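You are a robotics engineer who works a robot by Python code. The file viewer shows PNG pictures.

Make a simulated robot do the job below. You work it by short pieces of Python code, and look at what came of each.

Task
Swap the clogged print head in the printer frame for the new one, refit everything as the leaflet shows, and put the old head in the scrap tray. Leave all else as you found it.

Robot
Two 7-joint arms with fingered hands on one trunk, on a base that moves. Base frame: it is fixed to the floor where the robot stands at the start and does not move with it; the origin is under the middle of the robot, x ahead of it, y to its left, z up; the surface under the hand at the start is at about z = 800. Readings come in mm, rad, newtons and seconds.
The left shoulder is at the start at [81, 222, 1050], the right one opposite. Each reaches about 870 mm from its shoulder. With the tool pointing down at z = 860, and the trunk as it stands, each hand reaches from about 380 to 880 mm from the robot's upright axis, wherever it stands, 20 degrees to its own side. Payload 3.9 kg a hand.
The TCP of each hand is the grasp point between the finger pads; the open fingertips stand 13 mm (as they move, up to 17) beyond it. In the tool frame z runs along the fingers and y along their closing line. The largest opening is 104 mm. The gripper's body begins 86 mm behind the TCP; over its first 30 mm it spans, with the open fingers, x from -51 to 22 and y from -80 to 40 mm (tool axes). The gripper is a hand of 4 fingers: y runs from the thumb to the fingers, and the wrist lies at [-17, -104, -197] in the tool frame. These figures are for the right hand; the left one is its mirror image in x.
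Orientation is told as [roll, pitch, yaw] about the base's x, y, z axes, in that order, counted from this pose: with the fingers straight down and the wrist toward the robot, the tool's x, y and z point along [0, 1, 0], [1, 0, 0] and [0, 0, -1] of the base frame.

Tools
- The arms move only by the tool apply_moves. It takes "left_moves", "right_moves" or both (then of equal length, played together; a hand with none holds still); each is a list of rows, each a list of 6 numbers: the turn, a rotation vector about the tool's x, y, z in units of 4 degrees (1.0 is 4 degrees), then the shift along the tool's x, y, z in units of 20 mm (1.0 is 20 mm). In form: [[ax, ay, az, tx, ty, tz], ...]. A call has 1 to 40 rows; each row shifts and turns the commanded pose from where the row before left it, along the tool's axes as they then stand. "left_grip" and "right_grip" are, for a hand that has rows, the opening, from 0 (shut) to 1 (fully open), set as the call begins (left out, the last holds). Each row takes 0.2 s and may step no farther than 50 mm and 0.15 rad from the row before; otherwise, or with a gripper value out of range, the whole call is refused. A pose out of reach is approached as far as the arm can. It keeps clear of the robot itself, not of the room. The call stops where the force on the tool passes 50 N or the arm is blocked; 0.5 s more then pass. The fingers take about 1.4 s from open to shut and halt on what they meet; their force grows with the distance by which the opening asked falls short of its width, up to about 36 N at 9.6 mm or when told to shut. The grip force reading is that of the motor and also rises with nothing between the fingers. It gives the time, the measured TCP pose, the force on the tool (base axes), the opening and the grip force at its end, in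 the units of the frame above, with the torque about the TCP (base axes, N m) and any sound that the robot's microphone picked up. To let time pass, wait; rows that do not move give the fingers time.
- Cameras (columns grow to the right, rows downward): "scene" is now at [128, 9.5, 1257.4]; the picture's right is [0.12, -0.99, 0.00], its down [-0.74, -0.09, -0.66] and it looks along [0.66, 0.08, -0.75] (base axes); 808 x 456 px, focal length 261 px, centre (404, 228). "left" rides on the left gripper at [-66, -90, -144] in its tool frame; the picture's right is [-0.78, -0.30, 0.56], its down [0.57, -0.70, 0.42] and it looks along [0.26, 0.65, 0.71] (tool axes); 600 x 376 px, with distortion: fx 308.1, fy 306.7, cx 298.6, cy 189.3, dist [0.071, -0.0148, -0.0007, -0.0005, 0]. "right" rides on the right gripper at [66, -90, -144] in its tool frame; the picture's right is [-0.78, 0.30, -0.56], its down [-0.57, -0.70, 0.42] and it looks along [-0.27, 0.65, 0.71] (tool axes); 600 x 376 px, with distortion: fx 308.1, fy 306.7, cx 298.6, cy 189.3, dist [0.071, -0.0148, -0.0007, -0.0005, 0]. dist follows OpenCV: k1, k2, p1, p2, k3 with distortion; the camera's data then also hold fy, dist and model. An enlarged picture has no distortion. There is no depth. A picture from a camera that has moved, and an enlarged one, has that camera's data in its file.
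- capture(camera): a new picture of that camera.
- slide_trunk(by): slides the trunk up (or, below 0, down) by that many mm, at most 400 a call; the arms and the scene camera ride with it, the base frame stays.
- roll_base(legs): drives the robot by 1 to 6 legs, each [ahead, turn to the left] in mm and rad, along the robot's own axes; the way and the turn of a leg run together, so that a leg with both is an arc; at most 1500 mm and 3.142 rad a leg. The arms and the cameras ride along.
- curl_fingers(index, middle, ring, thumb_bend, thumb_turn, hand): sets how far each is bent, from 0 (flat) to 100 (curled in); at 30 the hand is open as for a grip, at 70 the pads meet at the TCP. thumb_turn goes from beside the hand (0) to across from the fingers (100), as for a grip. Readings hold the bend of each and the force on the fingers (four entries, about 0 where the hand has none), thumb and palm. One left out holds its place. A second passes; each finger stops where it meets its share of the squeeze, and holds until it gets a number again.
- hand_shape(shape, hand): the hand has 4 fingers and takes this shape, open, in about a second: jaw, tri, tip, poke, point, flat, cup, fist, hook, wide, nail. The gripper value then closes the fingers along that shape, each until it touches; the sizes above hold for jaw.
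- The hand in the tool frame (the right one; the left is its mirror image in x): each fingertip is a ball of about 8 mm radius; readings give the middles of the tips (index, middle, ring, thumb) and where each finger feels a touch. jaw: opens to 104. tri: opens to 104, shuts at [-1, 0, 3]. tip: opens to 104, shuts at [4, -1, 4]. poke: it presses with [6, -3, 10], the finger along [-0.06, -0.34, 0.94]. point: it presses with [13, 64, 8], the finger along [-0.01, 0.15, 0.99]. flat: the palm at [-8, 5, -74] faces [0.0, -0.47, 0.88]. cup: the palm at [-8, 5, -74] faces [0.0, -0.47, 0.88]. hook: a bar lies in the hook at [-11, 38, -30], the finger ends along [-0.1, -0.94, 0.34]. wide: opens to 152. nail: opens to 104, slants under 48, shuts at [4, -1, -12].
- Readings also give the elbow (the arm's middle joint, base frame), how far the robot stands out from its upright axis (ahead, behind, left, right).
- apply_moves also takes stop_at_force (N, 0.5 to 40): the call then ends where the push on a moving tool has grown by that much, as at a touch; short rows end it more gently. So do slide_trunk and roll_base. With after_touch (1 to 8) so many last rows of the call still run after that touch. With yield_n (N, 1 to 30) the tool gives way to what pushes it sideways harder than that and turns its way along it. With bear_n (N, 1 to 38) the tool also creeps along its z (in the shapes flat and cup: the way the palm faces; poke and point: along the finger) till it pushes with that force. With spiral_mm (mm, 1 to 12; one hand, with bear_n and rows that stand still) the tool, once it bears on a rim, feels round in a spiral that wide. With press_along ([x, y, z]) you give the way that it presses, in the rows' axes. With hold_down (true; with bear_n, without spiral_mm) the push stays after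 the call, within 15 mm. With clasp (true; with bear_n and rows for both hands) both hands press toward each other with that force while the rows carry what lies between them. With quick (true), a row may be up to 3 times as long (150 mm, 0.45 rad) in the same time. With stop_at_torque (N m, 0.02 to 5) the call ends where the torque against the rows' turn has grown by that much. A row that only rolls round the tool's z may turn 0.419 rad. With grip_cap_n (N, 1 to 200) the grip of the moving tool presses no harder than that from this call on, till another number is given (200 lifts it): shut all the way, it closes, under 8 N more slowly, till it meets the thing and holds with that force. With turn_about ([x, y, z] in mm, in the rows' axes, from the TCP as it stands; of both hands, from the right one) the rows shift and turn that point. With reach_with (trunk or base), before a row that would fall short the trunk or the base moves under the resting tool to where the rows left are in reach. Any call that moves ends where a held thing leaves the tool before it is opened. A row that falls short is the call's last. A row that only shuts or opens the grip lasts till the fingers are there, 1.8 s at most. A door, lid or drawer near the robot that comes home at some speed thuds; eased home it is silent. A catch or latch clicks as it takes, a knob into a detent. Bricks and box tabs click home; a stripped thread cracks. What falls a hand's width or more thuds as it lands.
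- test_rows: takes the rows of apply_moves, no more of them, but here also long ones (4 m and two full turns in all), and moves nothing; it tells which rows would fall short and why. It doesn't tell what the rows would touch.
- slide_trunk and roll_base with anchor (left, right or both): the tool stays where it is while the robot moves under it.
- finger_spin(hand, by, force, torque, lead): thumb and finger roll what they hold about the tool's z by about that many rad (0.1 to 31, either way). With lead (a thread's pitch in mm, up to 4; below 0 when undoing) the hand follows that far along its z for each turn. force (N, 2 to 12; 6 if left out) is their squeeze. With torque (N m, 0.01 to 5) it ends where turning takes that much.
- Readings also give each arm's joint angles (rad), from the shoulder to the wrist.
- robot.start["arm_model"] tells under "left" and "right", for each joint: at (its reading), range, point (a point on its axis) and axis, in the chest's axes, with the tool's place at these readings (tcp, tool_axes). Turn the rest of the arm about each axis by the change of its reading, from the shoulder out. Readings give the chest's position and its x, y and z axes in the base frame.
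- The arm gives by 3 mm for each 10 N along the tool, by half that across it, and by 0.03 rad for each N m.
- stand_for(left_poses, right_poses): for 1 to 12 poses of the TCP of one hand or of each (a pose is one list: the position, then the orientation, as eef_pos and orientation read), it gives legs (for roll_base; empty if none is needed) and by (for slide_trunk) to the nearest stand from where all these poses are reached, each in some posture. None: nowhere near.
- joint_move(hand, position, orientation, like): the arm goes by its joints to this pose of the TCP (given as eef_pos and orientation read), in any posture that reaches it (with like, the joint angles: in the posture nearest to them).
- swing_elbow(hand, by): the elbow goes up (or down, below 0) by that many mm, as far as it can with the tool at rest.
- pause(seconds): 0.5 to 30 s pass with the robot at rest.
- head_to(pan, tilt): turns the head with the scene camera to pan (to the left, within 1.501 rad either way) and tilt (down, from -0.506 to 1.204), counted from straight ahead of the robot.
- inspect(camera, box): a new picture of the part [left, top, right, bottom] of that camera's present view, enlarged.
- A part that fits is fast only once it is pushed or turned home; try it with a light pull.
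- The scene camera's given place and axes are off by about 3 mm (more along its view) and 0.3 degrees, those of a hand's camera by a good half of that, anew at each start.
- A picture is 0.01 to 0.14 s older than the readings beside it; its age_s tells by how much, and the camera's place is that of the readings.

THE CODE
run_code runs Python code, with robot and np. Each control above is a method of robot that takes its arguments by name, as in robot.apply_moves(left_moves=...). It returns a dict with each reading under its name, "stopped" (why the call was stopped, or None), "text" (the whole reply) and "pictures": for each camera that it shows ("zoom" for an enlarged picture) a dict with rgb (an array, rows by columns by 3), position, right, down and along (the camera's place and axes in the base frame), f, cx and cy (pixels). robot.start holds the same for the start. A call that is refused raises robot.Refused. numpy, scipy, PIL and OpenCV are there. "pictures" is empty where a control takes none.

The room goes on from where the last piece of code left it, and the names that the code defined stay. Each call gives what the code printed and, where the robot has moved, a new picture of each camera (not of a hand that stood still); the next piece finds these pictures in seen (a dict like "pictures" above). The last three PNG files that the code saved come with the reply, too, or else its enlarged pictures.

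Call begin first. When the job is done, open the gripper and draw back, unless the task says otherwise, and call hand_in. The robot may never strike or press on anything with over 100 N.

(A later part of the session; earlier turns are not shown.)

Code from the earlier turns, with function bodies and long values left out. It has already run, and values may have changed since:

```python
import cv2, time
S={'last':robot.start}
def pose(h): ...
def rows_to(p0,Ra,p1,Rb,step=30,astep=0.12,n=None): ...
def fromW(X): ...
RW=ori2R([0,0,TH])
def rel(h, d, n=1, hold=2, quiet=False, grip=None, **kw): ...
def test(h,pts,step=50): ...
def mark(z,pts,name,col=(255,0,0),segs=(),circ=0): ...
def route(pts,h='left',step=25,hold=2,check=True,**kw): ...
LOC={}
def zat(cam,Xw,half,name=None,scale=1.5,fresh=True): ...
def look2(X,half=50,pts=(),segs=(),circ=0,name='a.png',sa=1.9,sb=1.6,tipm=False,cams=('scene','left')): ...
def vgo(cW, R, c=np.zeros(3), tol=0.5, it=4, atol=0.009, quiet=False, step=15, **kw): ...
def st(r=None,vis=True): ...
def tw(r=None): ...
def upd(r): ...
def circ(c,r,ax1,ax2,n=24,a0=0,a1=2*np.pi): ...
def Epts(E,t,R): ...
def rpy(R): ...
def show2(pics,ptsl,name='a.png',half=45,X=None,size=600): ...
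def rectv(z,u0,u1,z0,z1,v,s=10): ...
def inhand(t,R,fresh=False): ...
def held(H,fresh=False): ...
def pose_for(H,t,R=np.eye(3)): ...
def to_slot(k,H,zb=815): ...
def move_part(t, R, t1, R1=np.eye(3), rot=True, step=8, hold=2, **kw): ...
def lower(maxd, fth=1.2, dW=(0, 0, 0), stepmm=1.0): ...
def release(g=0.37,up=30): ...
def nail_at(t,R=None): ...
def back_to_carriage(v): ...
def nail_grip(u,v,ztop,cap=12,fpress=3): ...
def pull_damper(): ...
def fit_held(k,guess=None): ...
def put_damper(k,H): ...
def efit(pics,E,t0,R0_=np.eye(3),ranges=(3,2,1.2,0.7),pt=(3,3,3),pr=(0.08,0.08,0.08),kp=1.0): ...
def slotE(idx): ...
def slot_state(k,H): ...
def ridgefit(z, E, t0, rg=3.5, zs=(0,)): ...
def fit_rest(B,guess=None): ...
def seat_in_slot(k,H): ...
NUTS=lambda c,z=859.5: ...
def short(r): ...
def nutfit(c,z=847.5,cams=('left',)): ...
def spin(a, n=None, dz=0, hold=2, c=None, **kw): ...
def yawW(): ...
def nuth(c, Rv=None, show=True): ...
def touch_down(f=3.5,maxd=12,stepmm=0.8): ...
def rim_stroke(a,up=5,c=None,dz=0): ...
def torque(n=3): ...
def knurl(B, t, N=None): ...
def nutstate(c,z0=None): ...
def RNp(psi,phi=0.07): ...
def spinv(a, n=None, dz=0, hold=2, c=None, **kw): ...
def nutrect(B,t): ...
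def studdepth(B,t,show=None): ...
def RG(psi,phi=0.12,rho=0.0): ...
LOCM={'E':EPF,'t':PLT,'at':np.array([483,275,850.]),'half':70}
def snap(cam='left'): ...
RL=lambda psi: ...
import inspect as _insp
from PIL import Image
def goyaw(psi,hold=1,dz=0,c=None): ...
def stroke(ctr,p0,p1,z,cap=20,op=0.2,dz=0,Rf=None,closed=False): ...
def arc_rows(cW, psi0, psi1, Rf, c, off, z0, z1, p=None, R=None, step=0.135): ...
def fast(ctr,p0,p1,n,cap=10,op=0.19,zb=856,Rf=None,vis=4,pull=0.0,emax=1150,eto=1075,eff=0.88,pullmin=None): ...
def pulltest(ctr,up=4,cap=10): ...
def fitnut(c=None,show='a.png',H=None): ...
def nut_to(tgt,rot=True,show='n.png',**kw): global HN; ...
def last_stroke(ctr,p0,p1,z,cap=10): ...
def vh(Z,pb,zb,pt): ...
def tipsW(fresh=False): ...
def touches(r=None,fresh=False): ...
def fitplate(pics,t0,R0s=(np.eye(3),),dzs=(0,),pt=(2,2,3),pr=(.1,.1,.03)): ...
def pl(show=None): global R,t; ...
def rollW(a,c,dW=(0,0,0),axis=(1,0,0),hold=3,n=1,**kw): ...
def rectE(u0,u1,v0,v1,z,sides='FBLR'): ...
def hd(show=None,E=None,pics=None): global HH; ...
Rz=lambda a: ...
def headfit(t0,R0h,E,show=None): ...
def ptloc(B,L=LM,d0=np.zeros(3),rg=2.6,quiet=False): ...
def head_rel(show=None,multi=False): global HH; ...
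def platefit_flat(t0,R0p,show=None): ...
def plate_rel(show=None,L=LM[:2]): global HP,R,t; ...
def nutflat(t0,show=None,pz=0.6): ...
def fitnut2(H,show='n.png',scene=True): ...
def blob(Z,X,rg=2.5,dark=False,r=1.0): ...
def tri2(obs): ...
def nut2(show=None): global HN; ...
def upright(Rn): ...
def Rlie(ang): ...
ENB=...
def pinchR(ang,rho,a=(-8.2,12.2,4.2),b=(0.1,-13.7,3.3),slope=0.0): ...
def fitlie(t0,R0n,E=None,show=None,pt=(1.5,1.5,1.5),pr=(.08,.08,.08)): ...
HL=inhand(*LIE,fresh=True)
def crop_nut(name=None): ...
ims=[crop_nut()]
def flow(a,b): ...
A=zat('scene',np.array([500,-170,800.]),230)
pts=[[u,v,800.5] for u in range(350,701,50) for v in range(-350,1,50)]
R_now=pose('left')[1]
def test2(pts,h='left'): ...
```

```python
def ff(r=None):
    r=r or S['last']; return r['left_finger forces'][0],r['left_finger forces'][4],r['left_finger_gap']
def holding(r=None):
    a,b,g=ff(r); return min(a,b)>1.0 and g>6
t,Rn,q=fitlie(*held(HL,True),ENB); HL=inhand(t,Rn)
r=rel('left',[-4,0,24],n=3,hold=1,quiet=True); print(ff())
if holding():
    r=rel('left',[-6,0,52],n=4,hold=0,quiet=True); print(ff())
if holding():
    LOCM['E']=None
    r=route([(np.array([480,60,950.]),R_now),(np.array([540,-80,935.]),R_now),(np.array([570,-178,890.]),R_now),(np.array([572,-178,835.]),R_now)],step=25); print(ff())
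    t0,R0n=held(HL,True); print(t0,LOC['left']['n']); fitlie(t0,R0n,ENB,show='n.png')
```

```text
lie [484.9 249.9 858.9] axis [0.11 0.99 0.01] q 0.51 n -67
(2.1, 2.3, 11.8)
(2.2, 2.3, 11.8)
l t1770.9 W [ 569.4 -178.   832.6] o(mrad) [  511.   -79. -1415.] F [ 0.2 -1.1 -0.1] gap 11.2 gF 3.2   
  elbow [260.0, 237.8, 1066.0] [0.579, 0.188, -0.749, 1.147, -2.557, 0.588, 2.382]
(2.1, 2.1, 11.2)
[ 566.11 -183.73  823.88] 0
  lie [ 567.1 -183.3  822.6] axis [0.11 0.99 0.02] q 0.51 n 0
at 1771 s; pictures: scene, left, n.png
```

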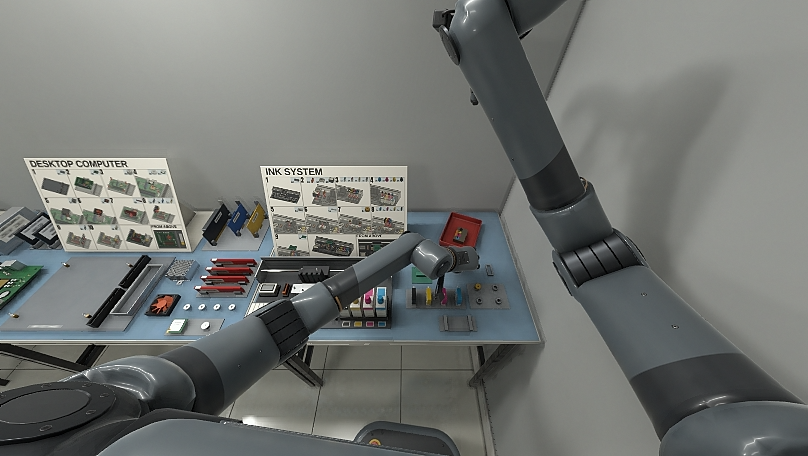

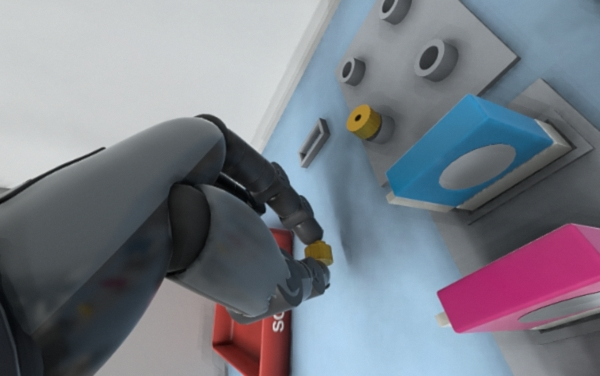

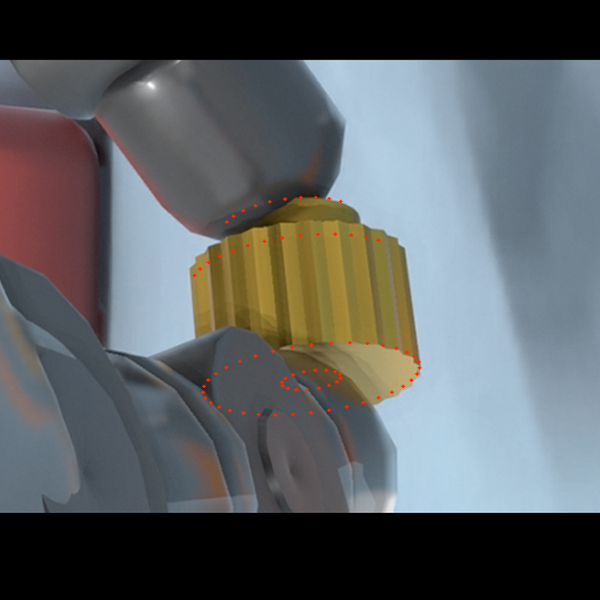

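```python
r=rel('left',[0,0,-9],n=2,hold=2); print(ff())
r=lower(9,fth=0.7); print(ff()); touches(r,True)
```

```text
l t1771.7 W [ 572.5 -178.3  822.6] o(mrad) [  511.   -79. -1415.] F [1.  1.5 0. ] gap 11.2 gF 3.2   
(2.0, 2.1, 11.2)
  lowered 9.0 F [-0.1  0.3  1.2] []
(3.3, 2.3, 11.4)
   tips [[567.9, -191.0, 811.5], [554.7, -174.2, 866.8], [565.4, -167.7, 882.5], [570.2, -165.2, 812.9]]
   touch [[568.3, -186.8, 808.1], None, None, [569.9, -172.3, 813.0]] [3.3, 0.1, 0.0, 0.0, 2.3, 0.0] F [-0.1  0.3  1.2] gap 11.4
at 1780 s; pictures: scene, left
```

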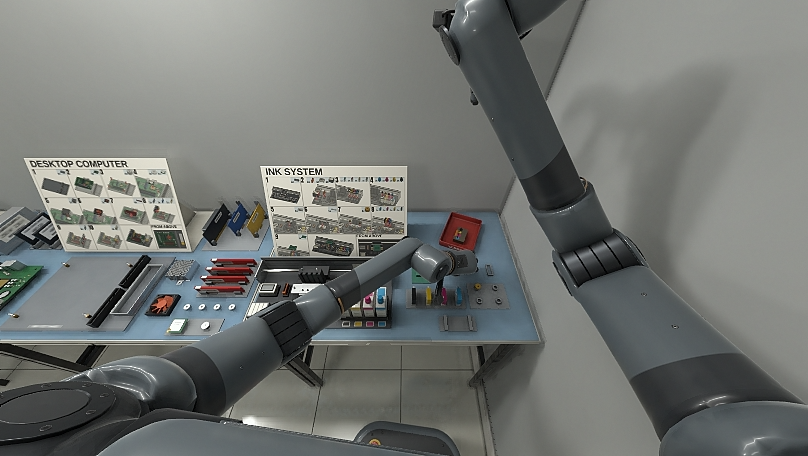

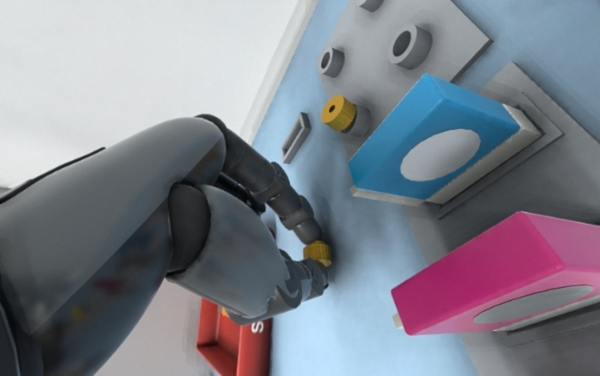

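```python
t,Rn,q=fitlie(*held(HL,True),ENB)
r=rel('left',[0,0,0.6],hold=1,quiet=True)
r=upd(robot.apply_moves(left_moves=[[0]*6]*3,left_grip=0.2)); st(vis=False)
t1,Rn1,q=fitlie(t,Rn,ENB,show='n1.png')
r=upd(robot.pause(seconds=1.5))
t2,Rn2,q=fitlie(t1,Rn1,ENB,show='n2.png')
```

```text
lie [ 566.9 -184.8  808.4] axis [0.12 0.99 0.  ] q 0.53 n 0
   Fm [-0.   0.8  2.3] fing [2.6, 0.0] bend [65.0, 63.0]  
  lie [ 568.1 -184.8  807.8] axis [0.12 0.99 0.02] q 0.50 n 0
  lie [ 569.7 -183.9  807. ] axis [0.14 0.99 0.01] q 0.70 n 0
at 1784 s; pictures: scene, left, n1.png, n2.png
```

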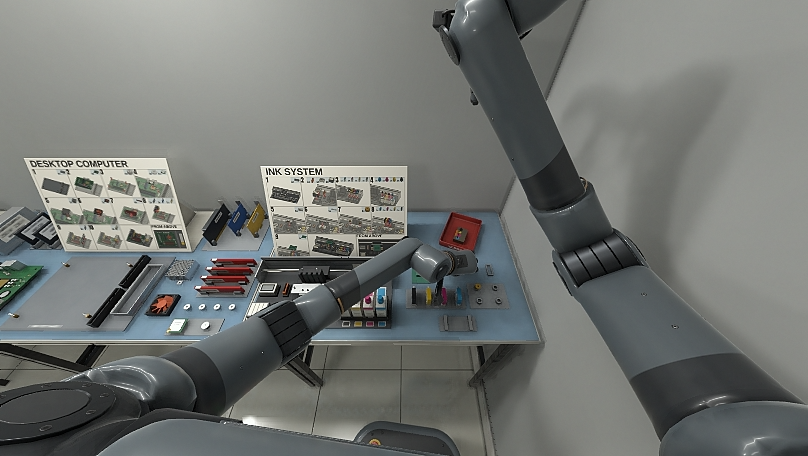

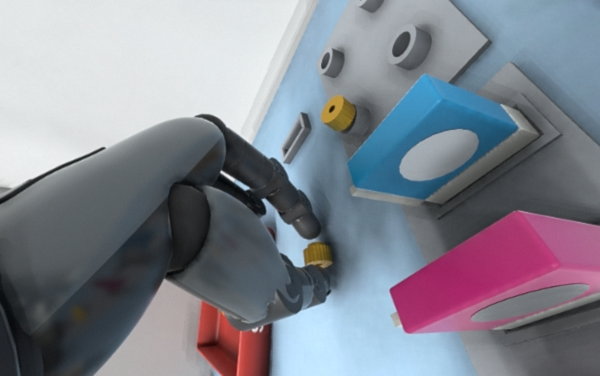

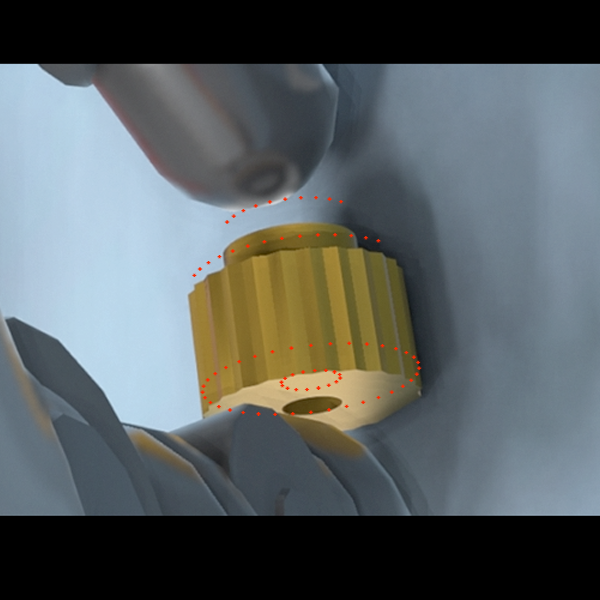

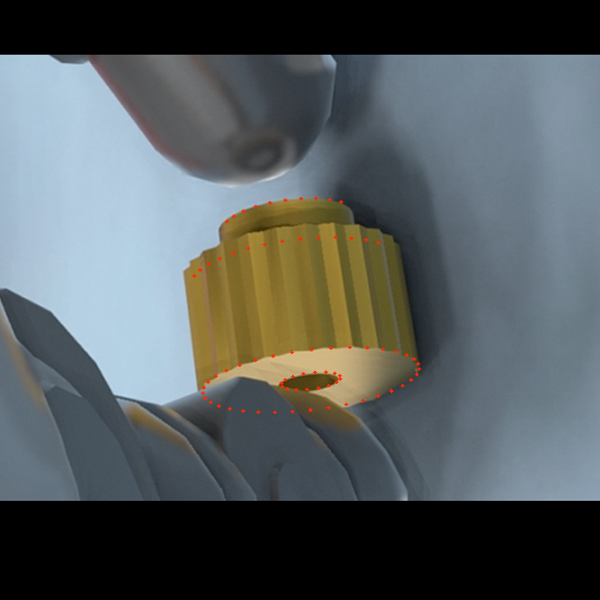

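```python
LIE2=(t2.copy(),Rn2.copy())
r=rel('left',[0,0,12],n=2,hold=1,quiet=True); r=rel('left',[0,0,48],n=3,hold=1,quiet=True)
Rp,xp,cp=pinchR(-0.13,-0.55); print(xp)
r=route([(np.array([570,-180,875.]),Rp)],step=25)
TT={}
for shp in ('tip','nail'):
    upd(robot.hand_shape(shape=shp,hand='left'))
    for g in (0.3,0.25,0.2,0.16,0.12):
        r=upd(robot.apply_moves(left_moves=[[0]*6]*5,left_grip=g)); ft=np.array(r['left_fingertips']); TT[shp,g]=ft
        print(shp,g,r['left_finger_gap'],ft[0],ft[3],np.linalg.norm(ft[0]-ft[3]).round(1),r['left_bend'],ft[1],ft[2])
look2(np.array([570,-180,808.]),half=60)
```

```text
[ 0.15 -0.14]
NOT RUN: left hand would fall short: row 7, 8, 9, 10, 11, 12, 13, 14, 15, 16 (row 7: joint 5, 7 at its end (1 is at the shoulder); short by 1.0 mm and 0.07 rad; another posture of the arm reaches the last pose; with reach_with the robot looks for a place from which the rows are in reach)
tip 0.3 31.1 [-9.1 21.3  3.2] [  0.7 -24.    3.1] 46.3 [59.0, 93.0, 95.0, 57.0, 100.0] [ 11.2  -4.2 -46. ] [ 30.6  -7.3 -54.8]
tip 0.25 26.5 [-8.9 20.   4.4] [  0.  -21.6   3.1] 42.6 [61.0, 93.0, 95.0, 60.0, 100.0] [ 11.2  -4.2 -46. ] [ 30.6  -7.3 -54.8]
tip 0.2 21.9 [-7.9 16.6  3.9] [ -0.2 -18.7   3.2] 36.1 [63.0, 93.0, 95.0, 62.0, 100.0] [ 10.9  -2.3 -46.5] [ 30.6  -7.3 -54.8]
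tip 0.16 15.0 [-8.4 14.7  4.4] [  0.2 -16.9   3.8] 32.8 [64.0, 93.0, 95.0, 64.0, 100.0] [ 11.1  -4.1 -45.9] [ 30.6  -7.3 -54.8]
tip 0.12 12.7 [-8.1 13.3  4. ] [  0.4 -15.5   2.7] 30.1 [65.0, 93.0, 95.0, 65.0, 100.0] [ 11.1  -4.1 -45.9] [ 30.6  -7.3 -54.8]
nail 0.3 30.5 [ -8.9  22.2 -11. ] [ -1.1 -24.9 -13.6] 47.8 [70.0, 93.0, 95.0, 50.0, 100.0] [ 11.4  -3.4 -45.8] [ 30.6  -7.3 -54.8]
nail 0.25 24.7 [ -8.9  20.4 -11. ] [ -1.  -22.3 -12.9] 43.5 [71.0, 93.0, 95.0, 50.0, 100.0] [ 10.7  -4.6 -45.4] [ 30.6  -7.3 -54.8]
nail 0.2 21.3 [ -9.3  17.5 -11.9] [  0.5 -19.1 -13.1] 37.9 [72.0, 93.0, 95.0, 50.0, 100.0] [ 10.9  -3.5 -45.9] [ 30.6  -7.3 -54.8]
nail 0.16 16.4 [ -9.5  14.9 -12.3] [  0.1 -16.7 -13. ] 33.0 [73.0, 93.0, 95.0, 50.0, 100.0] [ 10.9  -3.5 -45.9] [ 30.6  -7.3 -54.8]
nail 0.12 12.2 [ -8.   12.6 -13.1] [ -1.4 -14.4 -13.2] 27.8 [74.0, 93.0, 95.0, 50.0, 100.0] [ 10.5  -3.2 -45.9] [ 30.6  -7.3 -54.8]
  loc n 265 0 vTCP [ 571.6 -178.7  875.6] balls [array([ 563.4, -191.5,  881. ]), array([ 563.2, -166. ,  881.4])]
at 1804 s; pictures: scene, left, a.png
```

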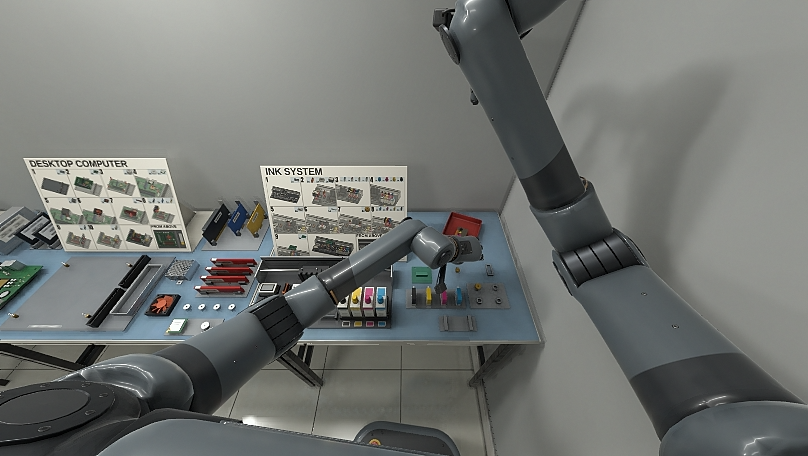

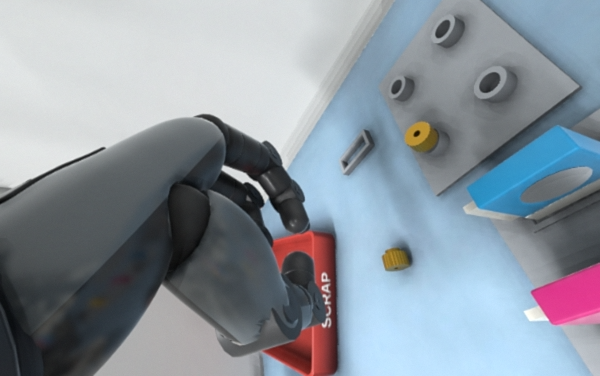

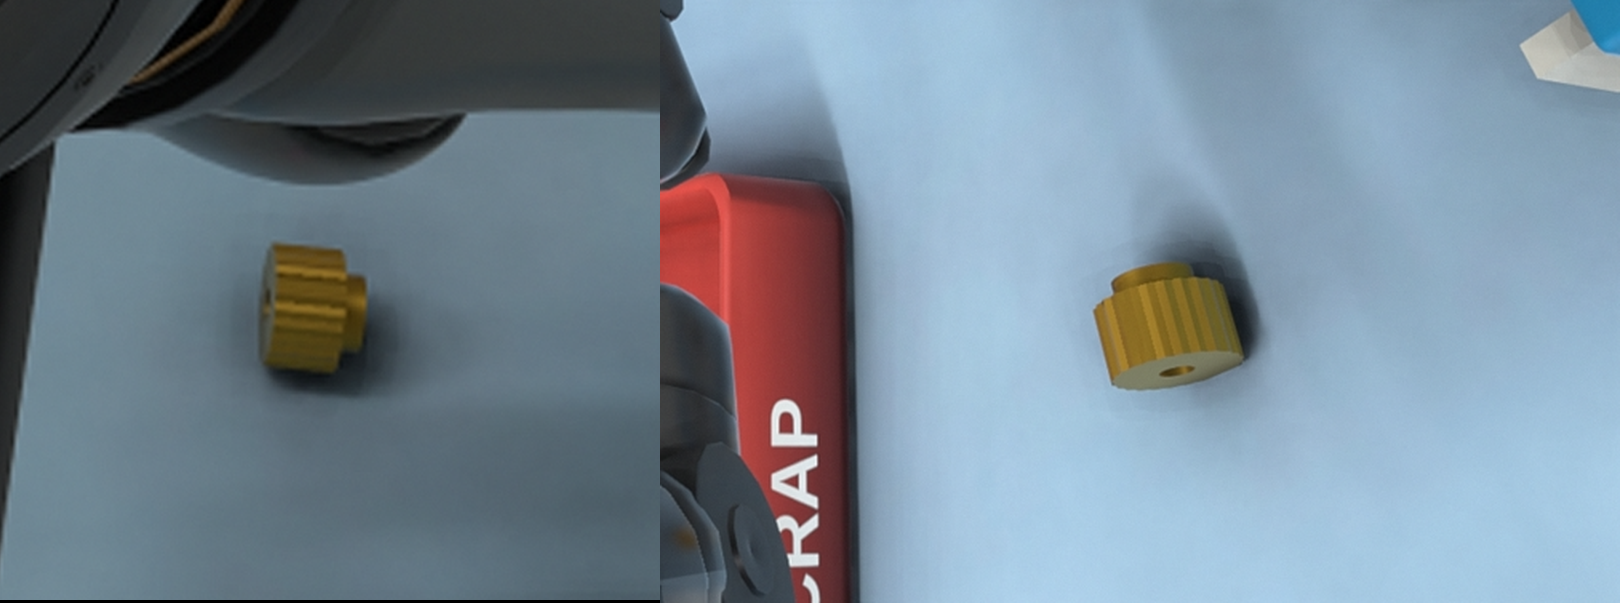

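```python
print(S['last']['left_joint angles'],S['last']['left_elbow'])
for j in robot.start['arm_model']['left']['joints'] if 'joints' in robot.start['arm_model']['left'] else [robot.start['arm_model']['left']]: print(j)
P=np.array([560,-170,900.])
for nm,path in [('roll first',[(P,RG(-1.4,0.08,-0.3)),(P,Rp)]),('yaw first',[(P,RG(0.15,0.08,0.5)),(P,Rp)]),('pitch',[(P,RG(-1.0,0.5,0)),(P,RG(0,0.4,-0.3)),(P,Rp)]),('back',[(P,RG(-1.0,-0.3,0)),(P,RG(0,-0.2,-0.3)),(P,Rp)]),('RW',[(P,RW),(P,Rp)])]:
    try: print(nm,test('left',path)[:260])
    except Exception as e: print(nm,e)
```

```text
[0.592, 0.225, -0.721, 1.281, -2.578, 0.707, 2.436] [259.2, 248.3, 1068.9]
{'at': [0.53861, 0.84648, 0.05969, 2.33228, 0.89815, -2.00783, 0.6833], 'range': [[-1.15192, 2.96706], [-0.40143, 2.56563], [-2.56563, 2.56563], [0.03491, 2.51327], [-2.86234, 2.86234], [-2.00713, 2.00713], [-3.00197, 3.00197]], 'point': [[69.8, 153.4, 0.1], [80.3, 222.1, 2.9], [118.4, 284.0, -44.6], [232.2, 425.1, -139.5], [292.3, 375.8, -57.4], [394.3, 290.9, 142.3], [427.4, 290.9, 98.4]], 'axis': [[0.0001, -0.9553, -0.2956], [0.8583, -0.1516, 0.4902], [-0.4384, -0.7133, 0.5469], [0.3174, -0.6921, -0.6482], [-0.3062, 0.5721, -0.7608], [-0.5042, -0.7754, -0.3801], [-0.6019, -0.0001, 0.7985]], 'slides': [False, False, False, False, False, False, False], 'tcp': [498.8, 274.1, -54.2], 'tool_axes': [[0.0001, 1.0, 0.0001], [1.0, -0.0001, 0.0001], [0.0001, 0.0001, -1.0]]}
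roll first every row is in reach
yaw first left hand would fall short: row 3, 4, 5, 6, 7, 8, 9, 10, 11, 12, 13, 14, 23 (row 3: joint 5, 7 at its end (1 is at the shoulder); short by 2.0 mm and 0.105 rad; another posture of the arm reaches the last pose; with reach_with the robot looks for a place from 
pitch left hand would fall short: row 11, 12, 13, 14, 15, 16, 17, 18, 19, 20 (row 11: the arm would meet the robot's body; short by 0.0 mm and 0.122 rad; another posture of the arm reaches the last pose; with reach_with the robot looks for a place from which the row
back left hand would fall short: row 10, 11, 12, 13, 14, 15, 16, 17 (row 10: joint 5, 7 at its end (1 is at the shoulder); short by 1.0 mm and 0.052 rad; another posture of the arm reaches the last pose; with reach_with the robot looks for a place from which the ro
RW left hand would fall short: row 4, 5, 6, 7, 8, 9, 10, 11, 12, 13 (row 4: joint 5, 7 at its end (1 is at the shoulder); short by 2.0 mm and 0.07 rad; another posture of the arm reaches the last pose; with reach_with the robot looks for a place from which the ro
at 1804 s; pictures: scene
```

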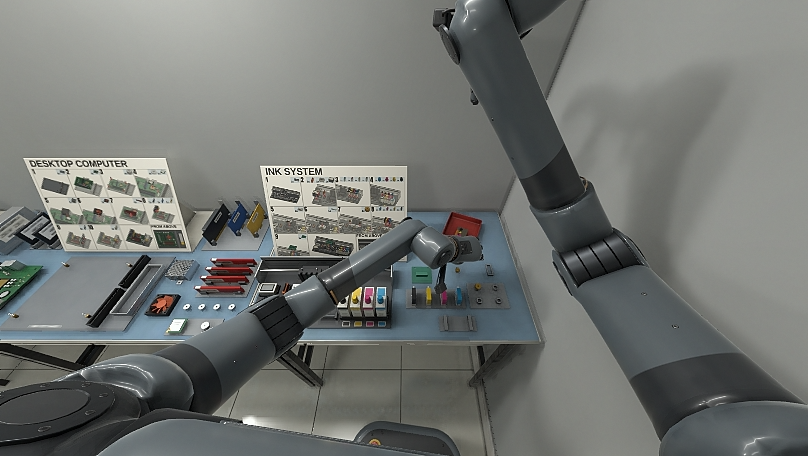

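```python
r=route([(P,RG(-1.4,0.08,-0.3))])
if r and not r['stopped']: r=route([(P,Rp)])
```

```text
l t1806.4 W [ 560.3 -169.6  898.7] o(mrad) [ -297.   -77. -1404.] F [ 0.1 -0.6  0.8] gap 12.2 gF 0.1   
  elbow [313.8, 196.5, 1126.1] [0.871, 0.079, -0.473, 0.618, -1.854, 1.173, 2.112]
l t1812.2 W [ 559.5 -170.   899. ] o(mrad) [-554.  141.  156.] F [-0.3  0.3  0.2] gap 12.2 gF 0.0   
  elbow [343.3, 295.1, 1184.9] [1.08, 0.531, -1.618, 1.6, 0.342, -0.864, 2.349]
at 1812 s; pictures: scene, left
```

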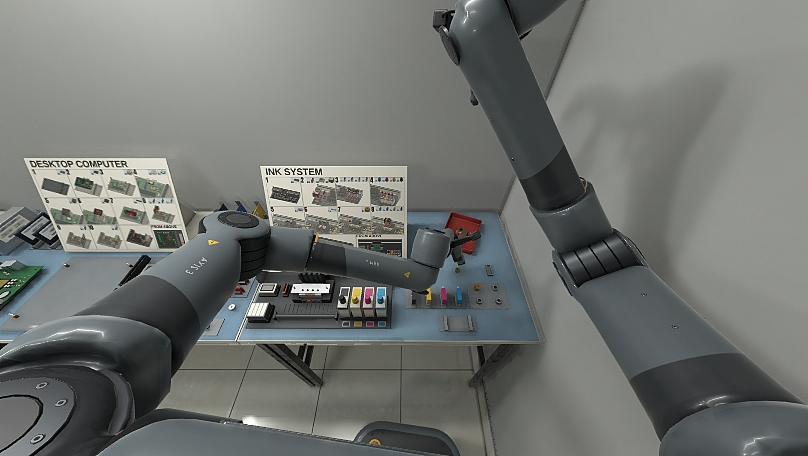

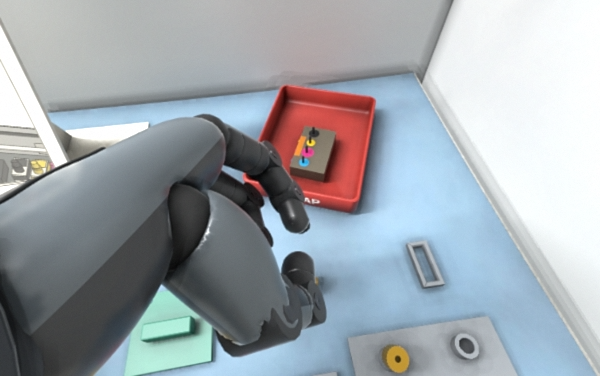

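```python
upd(robot.hand_shape(shape='tip',hand='left')); upd(robot.apply_moves(left_moves=[[0]*6]*5,left_grip=0.27))
a16,b16=(-8.2,13.6,4.1),(0.3,-15.8,3.1)
Rp,xp,cp=pinchR(-0.13,-0.5,a16,b16); print(xp,cp)
mid=LIE2[0]+LIE2[1][:,2]*7.5; mid[2]=808.5
vgo(mid+[0,0,26],Rp,c=cp,it=2,stop_at_force=6)
def fitlie2(t0,R0n,show='n.png',scene=True,pz=1.5):
    c=t0+R0n@[0,0,6]; B=zat('left',c,28); pics=[B]; Es=[ENB]
    if scene: pics.append(zat('scene',c,45)); Es.append(ENB)
    res=[efit(pics,Es,t0+[du,dv,0],R0n,pt=(2,2,pz),pr=(.001,.001,.08),ranges=(1.5,0.8,0.5)) for du in (-2,0,2) for dv in (-2,0,2)]
    t,Rn,q=max(res,key=lambda o:o[2]); print('  lie',t.round(1),'axis',Rn[:,2].round(2),'q %.2f'%q,'n',LOC['left']['n'],LOC['scene']['n'])
    if show: show2(pics,[Epts(E,t,Rn) for E in Es],X=c,half=24,name=show)
    return t,Rn,q
t,Rn,q=fitlie2(np.array([*LIE2[0][:2],808.5]),Rlie(np.pi/2-0.13))
print(S['last']['left_elbow'],tipsW().round(1))
```

```text
[ 0.13 -0.11] [-3.95 -1.1   3.6 ]
vgo it 2 err [2.21 2.61 0.03] ang [-2. -1. 10.] n 0 F [ 0.3 -0.2 -0.2]
  lie [ 568.1 -183.7  808.7] axis [0.11 0.99 0.  ] q 0.43 n 0 257
[334.9, 263.6, 1157.6] [[ 590.8 -181.3  834.4]
 [ 564.5 -142.8  870.8]
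 [ 559.  -121.6  869.7]
 [ 546.7 -178.2  835.8]]
at 1820 s; pictures: scene, left, n.png
```

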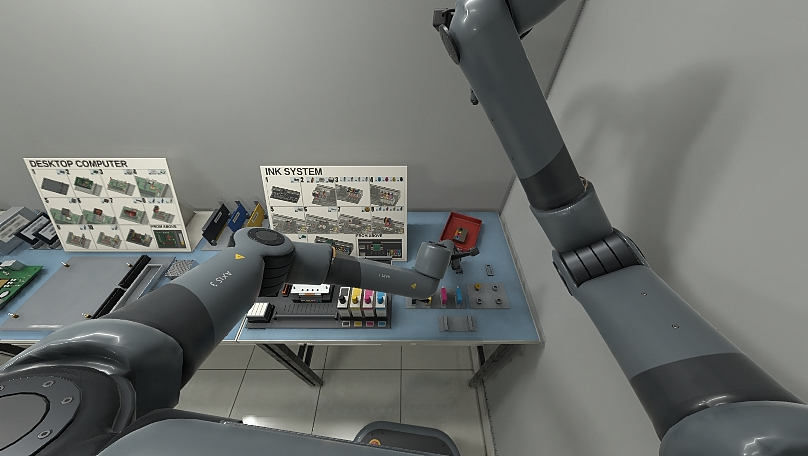

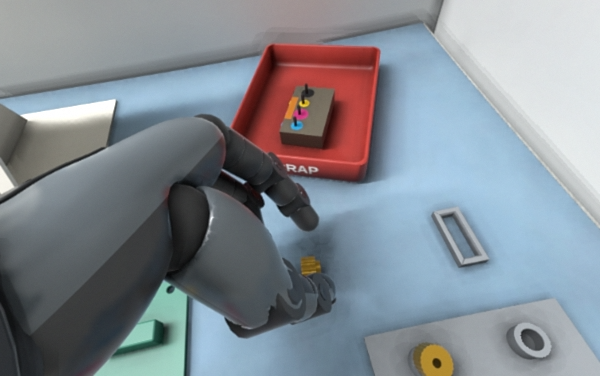

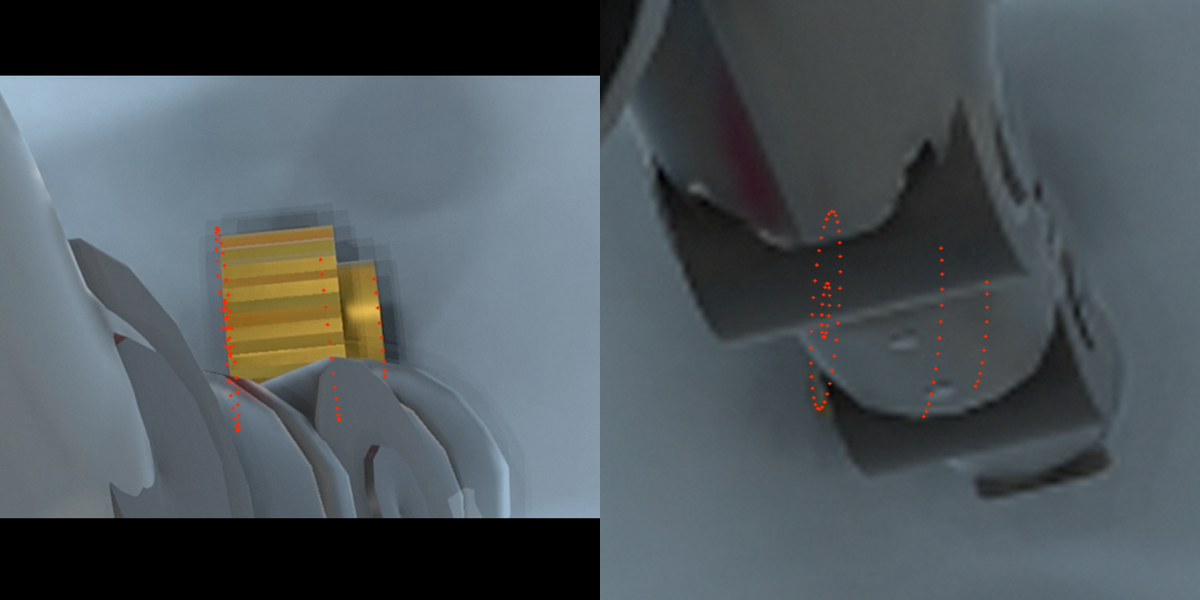

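```python
LIE2=(t.copy(),Rn.copy()); mid=t+Rn[:,2]*7.5; mid[2]=808.5
vgo(mid+[0,0,8],Rp,c=cp,it=3,stop_at_force=4)
r=lower(8,fth=1.0); touches(r,True)
t,Rn,q=fitlie2(*LIE2,scene=False,pz=0.5)
```

```text
vgo it 3 err [ 0.22 -0.48 -0.33] ang [-2.  0.  0.] n 0 F [-0.5  0.9 -0.2]
  lowered 7.0 F [ 0.8 -0.1  1.9] []
   tips [[591.9, -176.8, 810.8], [565.1, -138.5, 847.0], [559.4, -117.4, 846.0], [547.9, -174.2, 812.0]]
   touch [[593.4, -176.3, 800.3], None, None, None] [2.4, 0.0, 0.0, 0.1, 0.0, 0.1] F [ 0.8 -0.1  1.9] gap 28.7
  lie [ 566.2 -182.9  808.7] axis [0.1  0.99 0.  ] q 0.82 n 0 257
at 1830 s; pictures: scene, left, n.png
```

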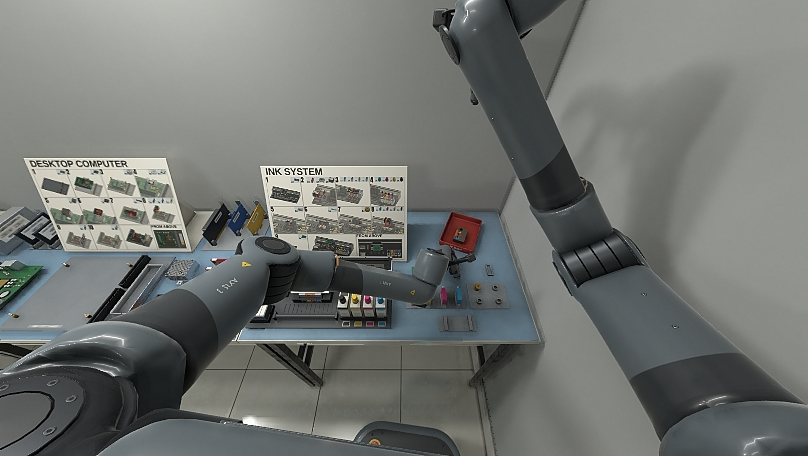

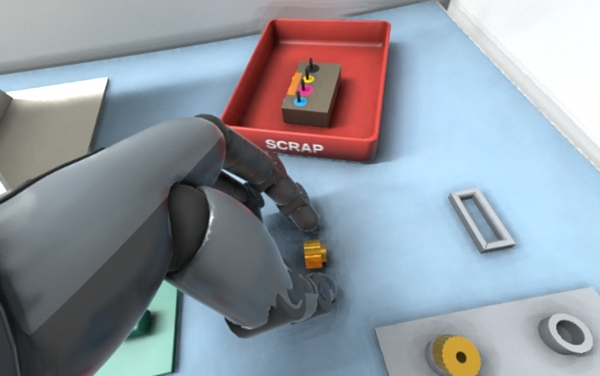

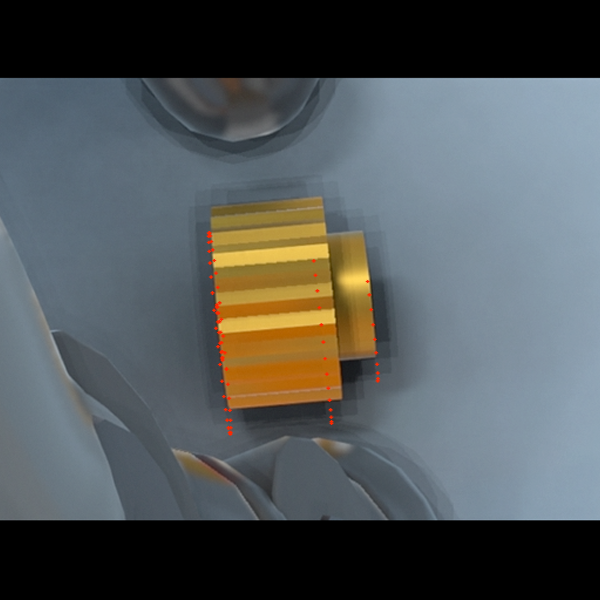

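```python
r=rel('left',[0,0,25],n=3,hold=1,quiet=True)
upd(robot.hand_shape(shape='nail',hand='left')); upd(robot.apply_moves(left_moves=[[0]*6]*5,left_grip=0.27))
aN,bN=(-8.9,13.9,-12.6),(-0.5,-15.7,-13.1)
Rq,xq,cq=pinchR(-0.11,-0.45,aN,bN); print(xq,cq)
mid=np.array([569.8,-175.6,808.5])
vgo(mid+[0,0,22],Rq,c=cq,it=2,stop_at_force=4); print(tipsW().round(1))
vgo(mid+[0,0,7],Rq,c=cq,it=2,stop_at_force=3); touches(None,True)
if max(S['last']['left_finger forces'])<0.7:
    r=lower(8,fth=1.0); touches(r,True)
look2(mid,half=35)
```

```text
[ 0.15 -0.11] [ -4.7   -0.9  -12.85]
vgo it 2 err [-1.63 -0.69  0.05] ang [ 6.  5. -3.] n 0 F [0.5 1.3 0.2]
[[ 592.7 -175.3  829. ]
 [ 565.9 -147.   853.2]
 [ 560.  -125.9  853.1]
 [ 550.  -174.6  832.1]]
vgo it 2 err [ 0.23 -0.13  0.48] ang [ 5.  5. -3.] n 0 F [-0.3 -0.1  0. ]
   tips [[590.8, -175.9, 813.5], [564.1, -147.6, 837.8], [558.2, -126.5, 837.7], [548.2, -175.2, 816.7]]
   touch [None, None, None, None] [0.0, 0.1, 0.0, 0.0, 0.0, 0.1] F [ 0.2  0.4 -0.3] gap 27.6
  lowered 7.0 F [ 1.  -0.3  1.6] []
   tips [[591.5, -176.0, 809.1], [564.7, -147.7, 833.4], [558.8, -126.6, 833.3], [548.8, -175.2, 812.2]]
   touch [[588.7, -174.9, 801.5], None, None, None] [2.0, 0.1, 0.0, 0.0, 0.0, 0.0] F [ 1.  -0.3  1.6] gap 27.7
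  loc n 281 0 vTCP [ 569.9 -177.   796.9] balls [array([ 590.3, -176.7,  804.7]), array([ 549.8, -177.7,  808.7])]
at 1845 s; pictures: scene, left, a.png
```

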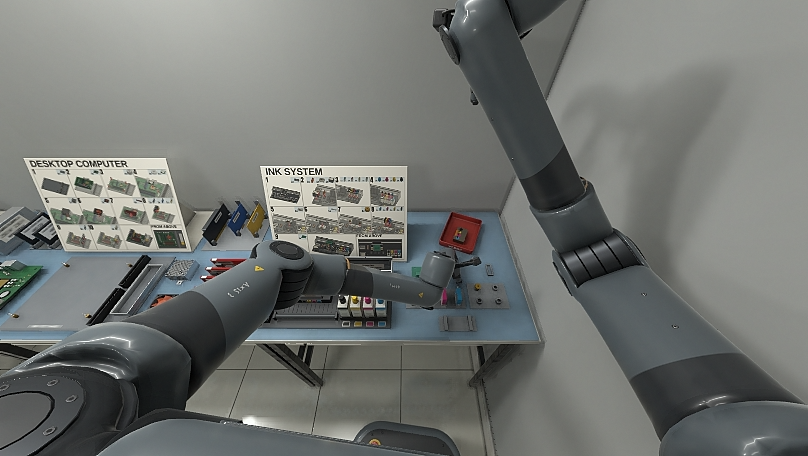

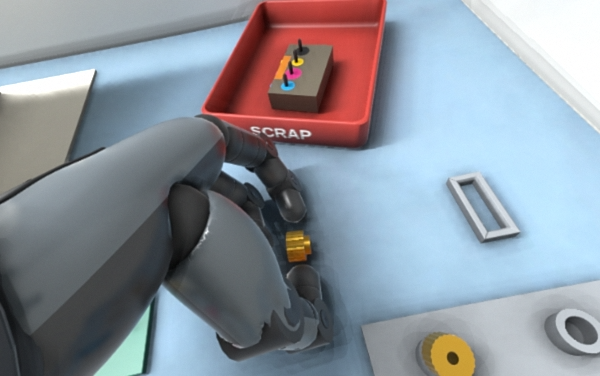

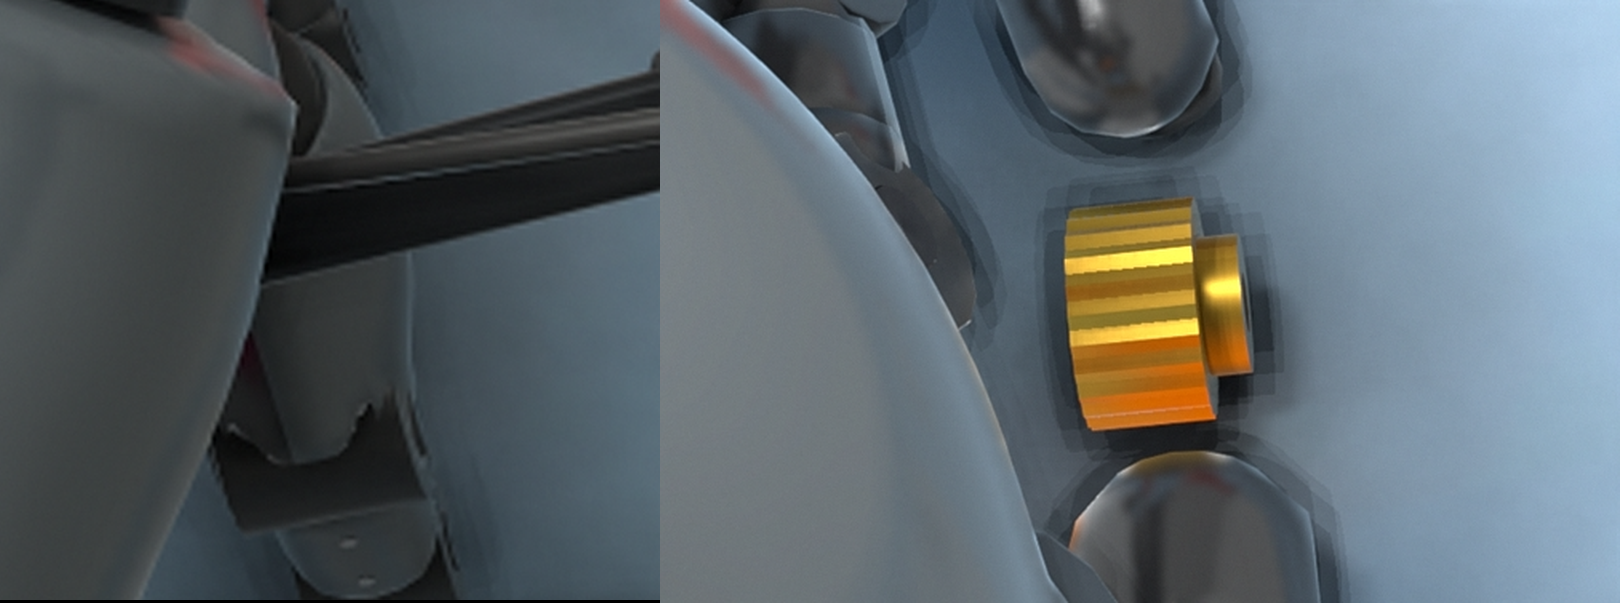

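```python
r=rel('left',[0,0,1.5],hold=1,quiet=True)
r=upd(robot.apply_moves(left_moves=[[0]*6]*4,left_grip=0.2)); touches(r,True)
tp=tipsW(); dz=tp[3,2]-tp[0,2]; L=np.linalg.norm(tp[3]-tp[0]); print(dz,L)
r=rollW(-min(dz/L,0.08),cq,axis=(0.11,0.99,0),hold=3); touches(r,True)
B=zat('left',mid,30); tp=tipsW(); B['scale']=2; mark(B,[tp[0],tp[3],mid],'a.png',circ=7.5)
```

```text
tips [[587.2, -178.3, 808.6], [563.9, -149.1, 832.5], [558.0, -128.0, 832.4], [551.3, -176.2, 810.0]]
   touch [None, None, None, None] [0.0, 0.0, 0.0, 0.0, 0.0, 0.0] F [-0.1 -0.   0. ] gap 20.4
1.3429256521570778 36.043584727382544
   tips [[587.4, -178.5, 810.0], [563.2, -149.3, 833.1], [557.4, -128.2, 832.8], [551.4, -176.3, 810.1]]
   touch [None, None, None, None] [0.0, 0.0, 0.0, 0.1, 0.0, 0.1] F [ 0.2 -0.1  0.4] gap 20.6
at 1849 s; pictures: scene, left, a.png
```

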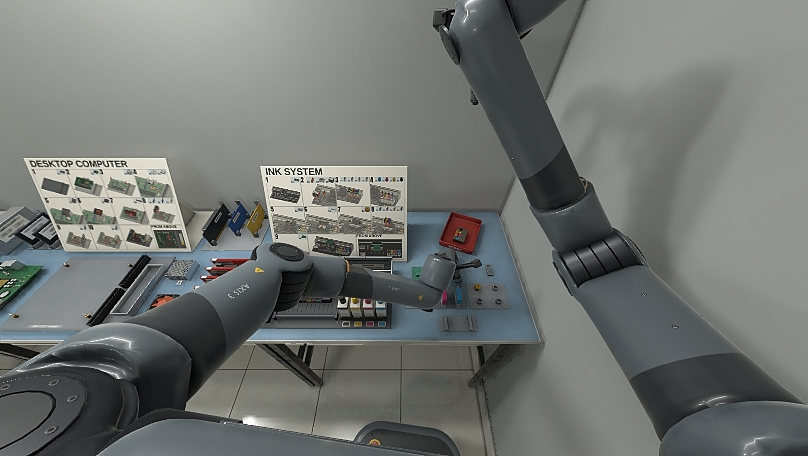

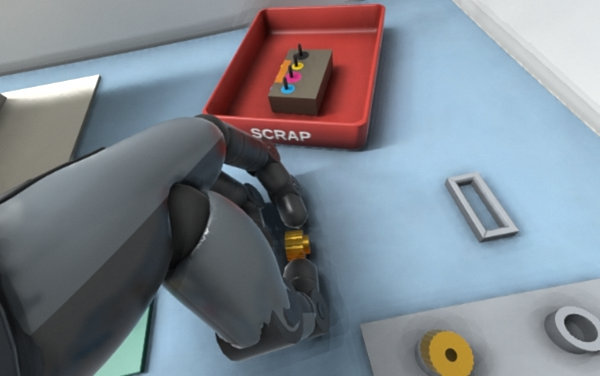

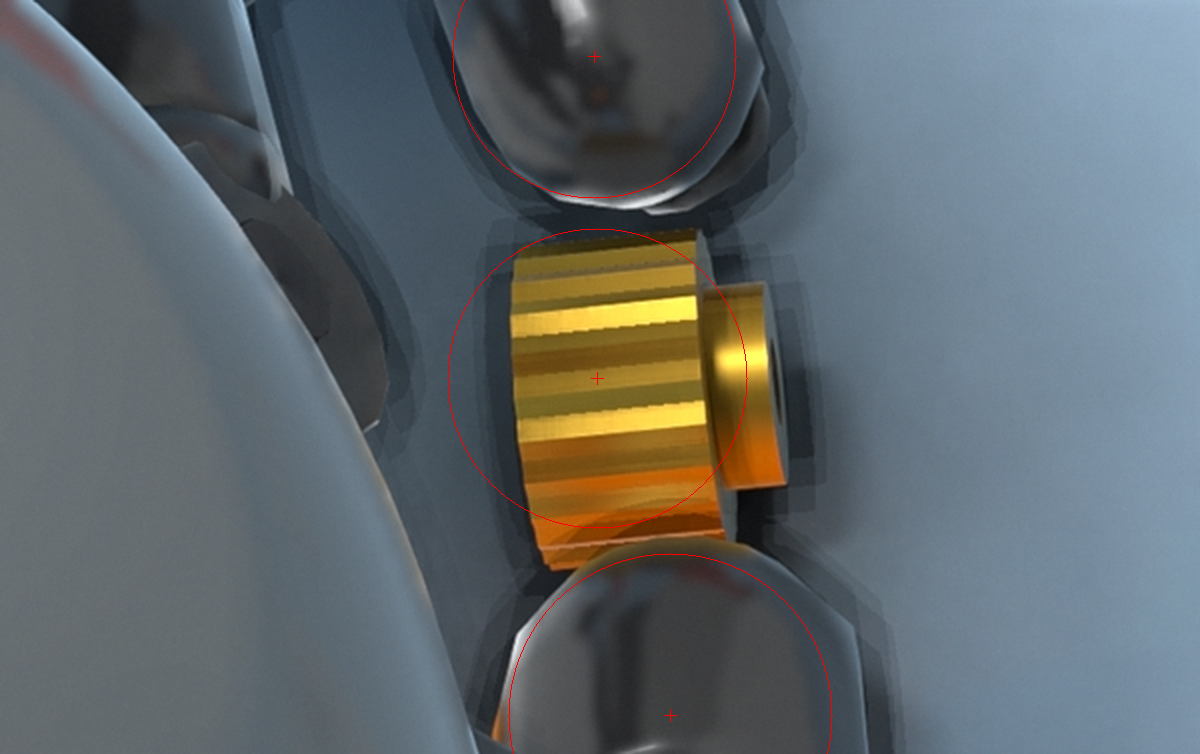

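```python
r=lower(4,fth=0.7,stepmm=0.7); touches(r,True)
r=upd(robot.apply_moves(left_moves=[[0]*6]*5,left_grip=0.0,grip_cap_n=8)); touches(r,True)
r=rel('left',[0,0,4],n=2,hold=3,quiet=True); touches(r,True)
def crop_nut(box=(255,210,345,280)):
    c=robot.inspect(camera='left',box=list(box))['pictures']['zoom']; return np.asarray(c['rgb']).astype('uint8')
ims=[crop_nut()]
r=upd(robot.pause(seconds=4)); print(ff()); ims.append(crop_nut()); flow(*ims)
Image.fromarray(np.hstack(ims)).save('a.png')
```

```text
lowered 1.4 F [-0.3 -0.   1.6] []
   tips [[587.2, -178.5, 809.6], [563.1, -149.4, 832.7], [557.2, -128.3, 832.5], [551.2, -176.4, 809.7]]
   touch [None, None, None, [556.6, -173.9, 800.0]] [0.1, 0.0, 0.0, 0.0, 2.6, 0.1] F [-0.3 -0.   1.6] gap 21.1
   tips [[578.9, -178.9, 808.6], [564.9, -143.7, 841.1], [560.2, -123.8, 839.7], [553.1, -175.3, 809.3]]
   touch [[575.4, -177.2, 808.1], None, None, [560.4, -175.1, 807.0]] [5.8, 0.0, 0.1, 0.0, 8.3, 0.1] F [-0.3  0.   2.3] gap 10.6
   tips [[580.7, -178.0, 812.1], [565.6, -144.3, 841.5], [560.7, -124.3, 840.3], [554.7, -174.5, 811.6]]
   touch [[576.8, -176.8, 811.2], None, None, [561.6, -175.9, 812.2]] [2.8, 0.1, 0.1, 0.1, 2.8, 0.0] F [ 0.2  0.  -0.4] gap 10.2
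(2.8, 2.8, 10.2)
9288 275.0 185.8 219.0
11248 274.4 187.9 219.0
at 1858 s; pictures: scene, left, a.png
```

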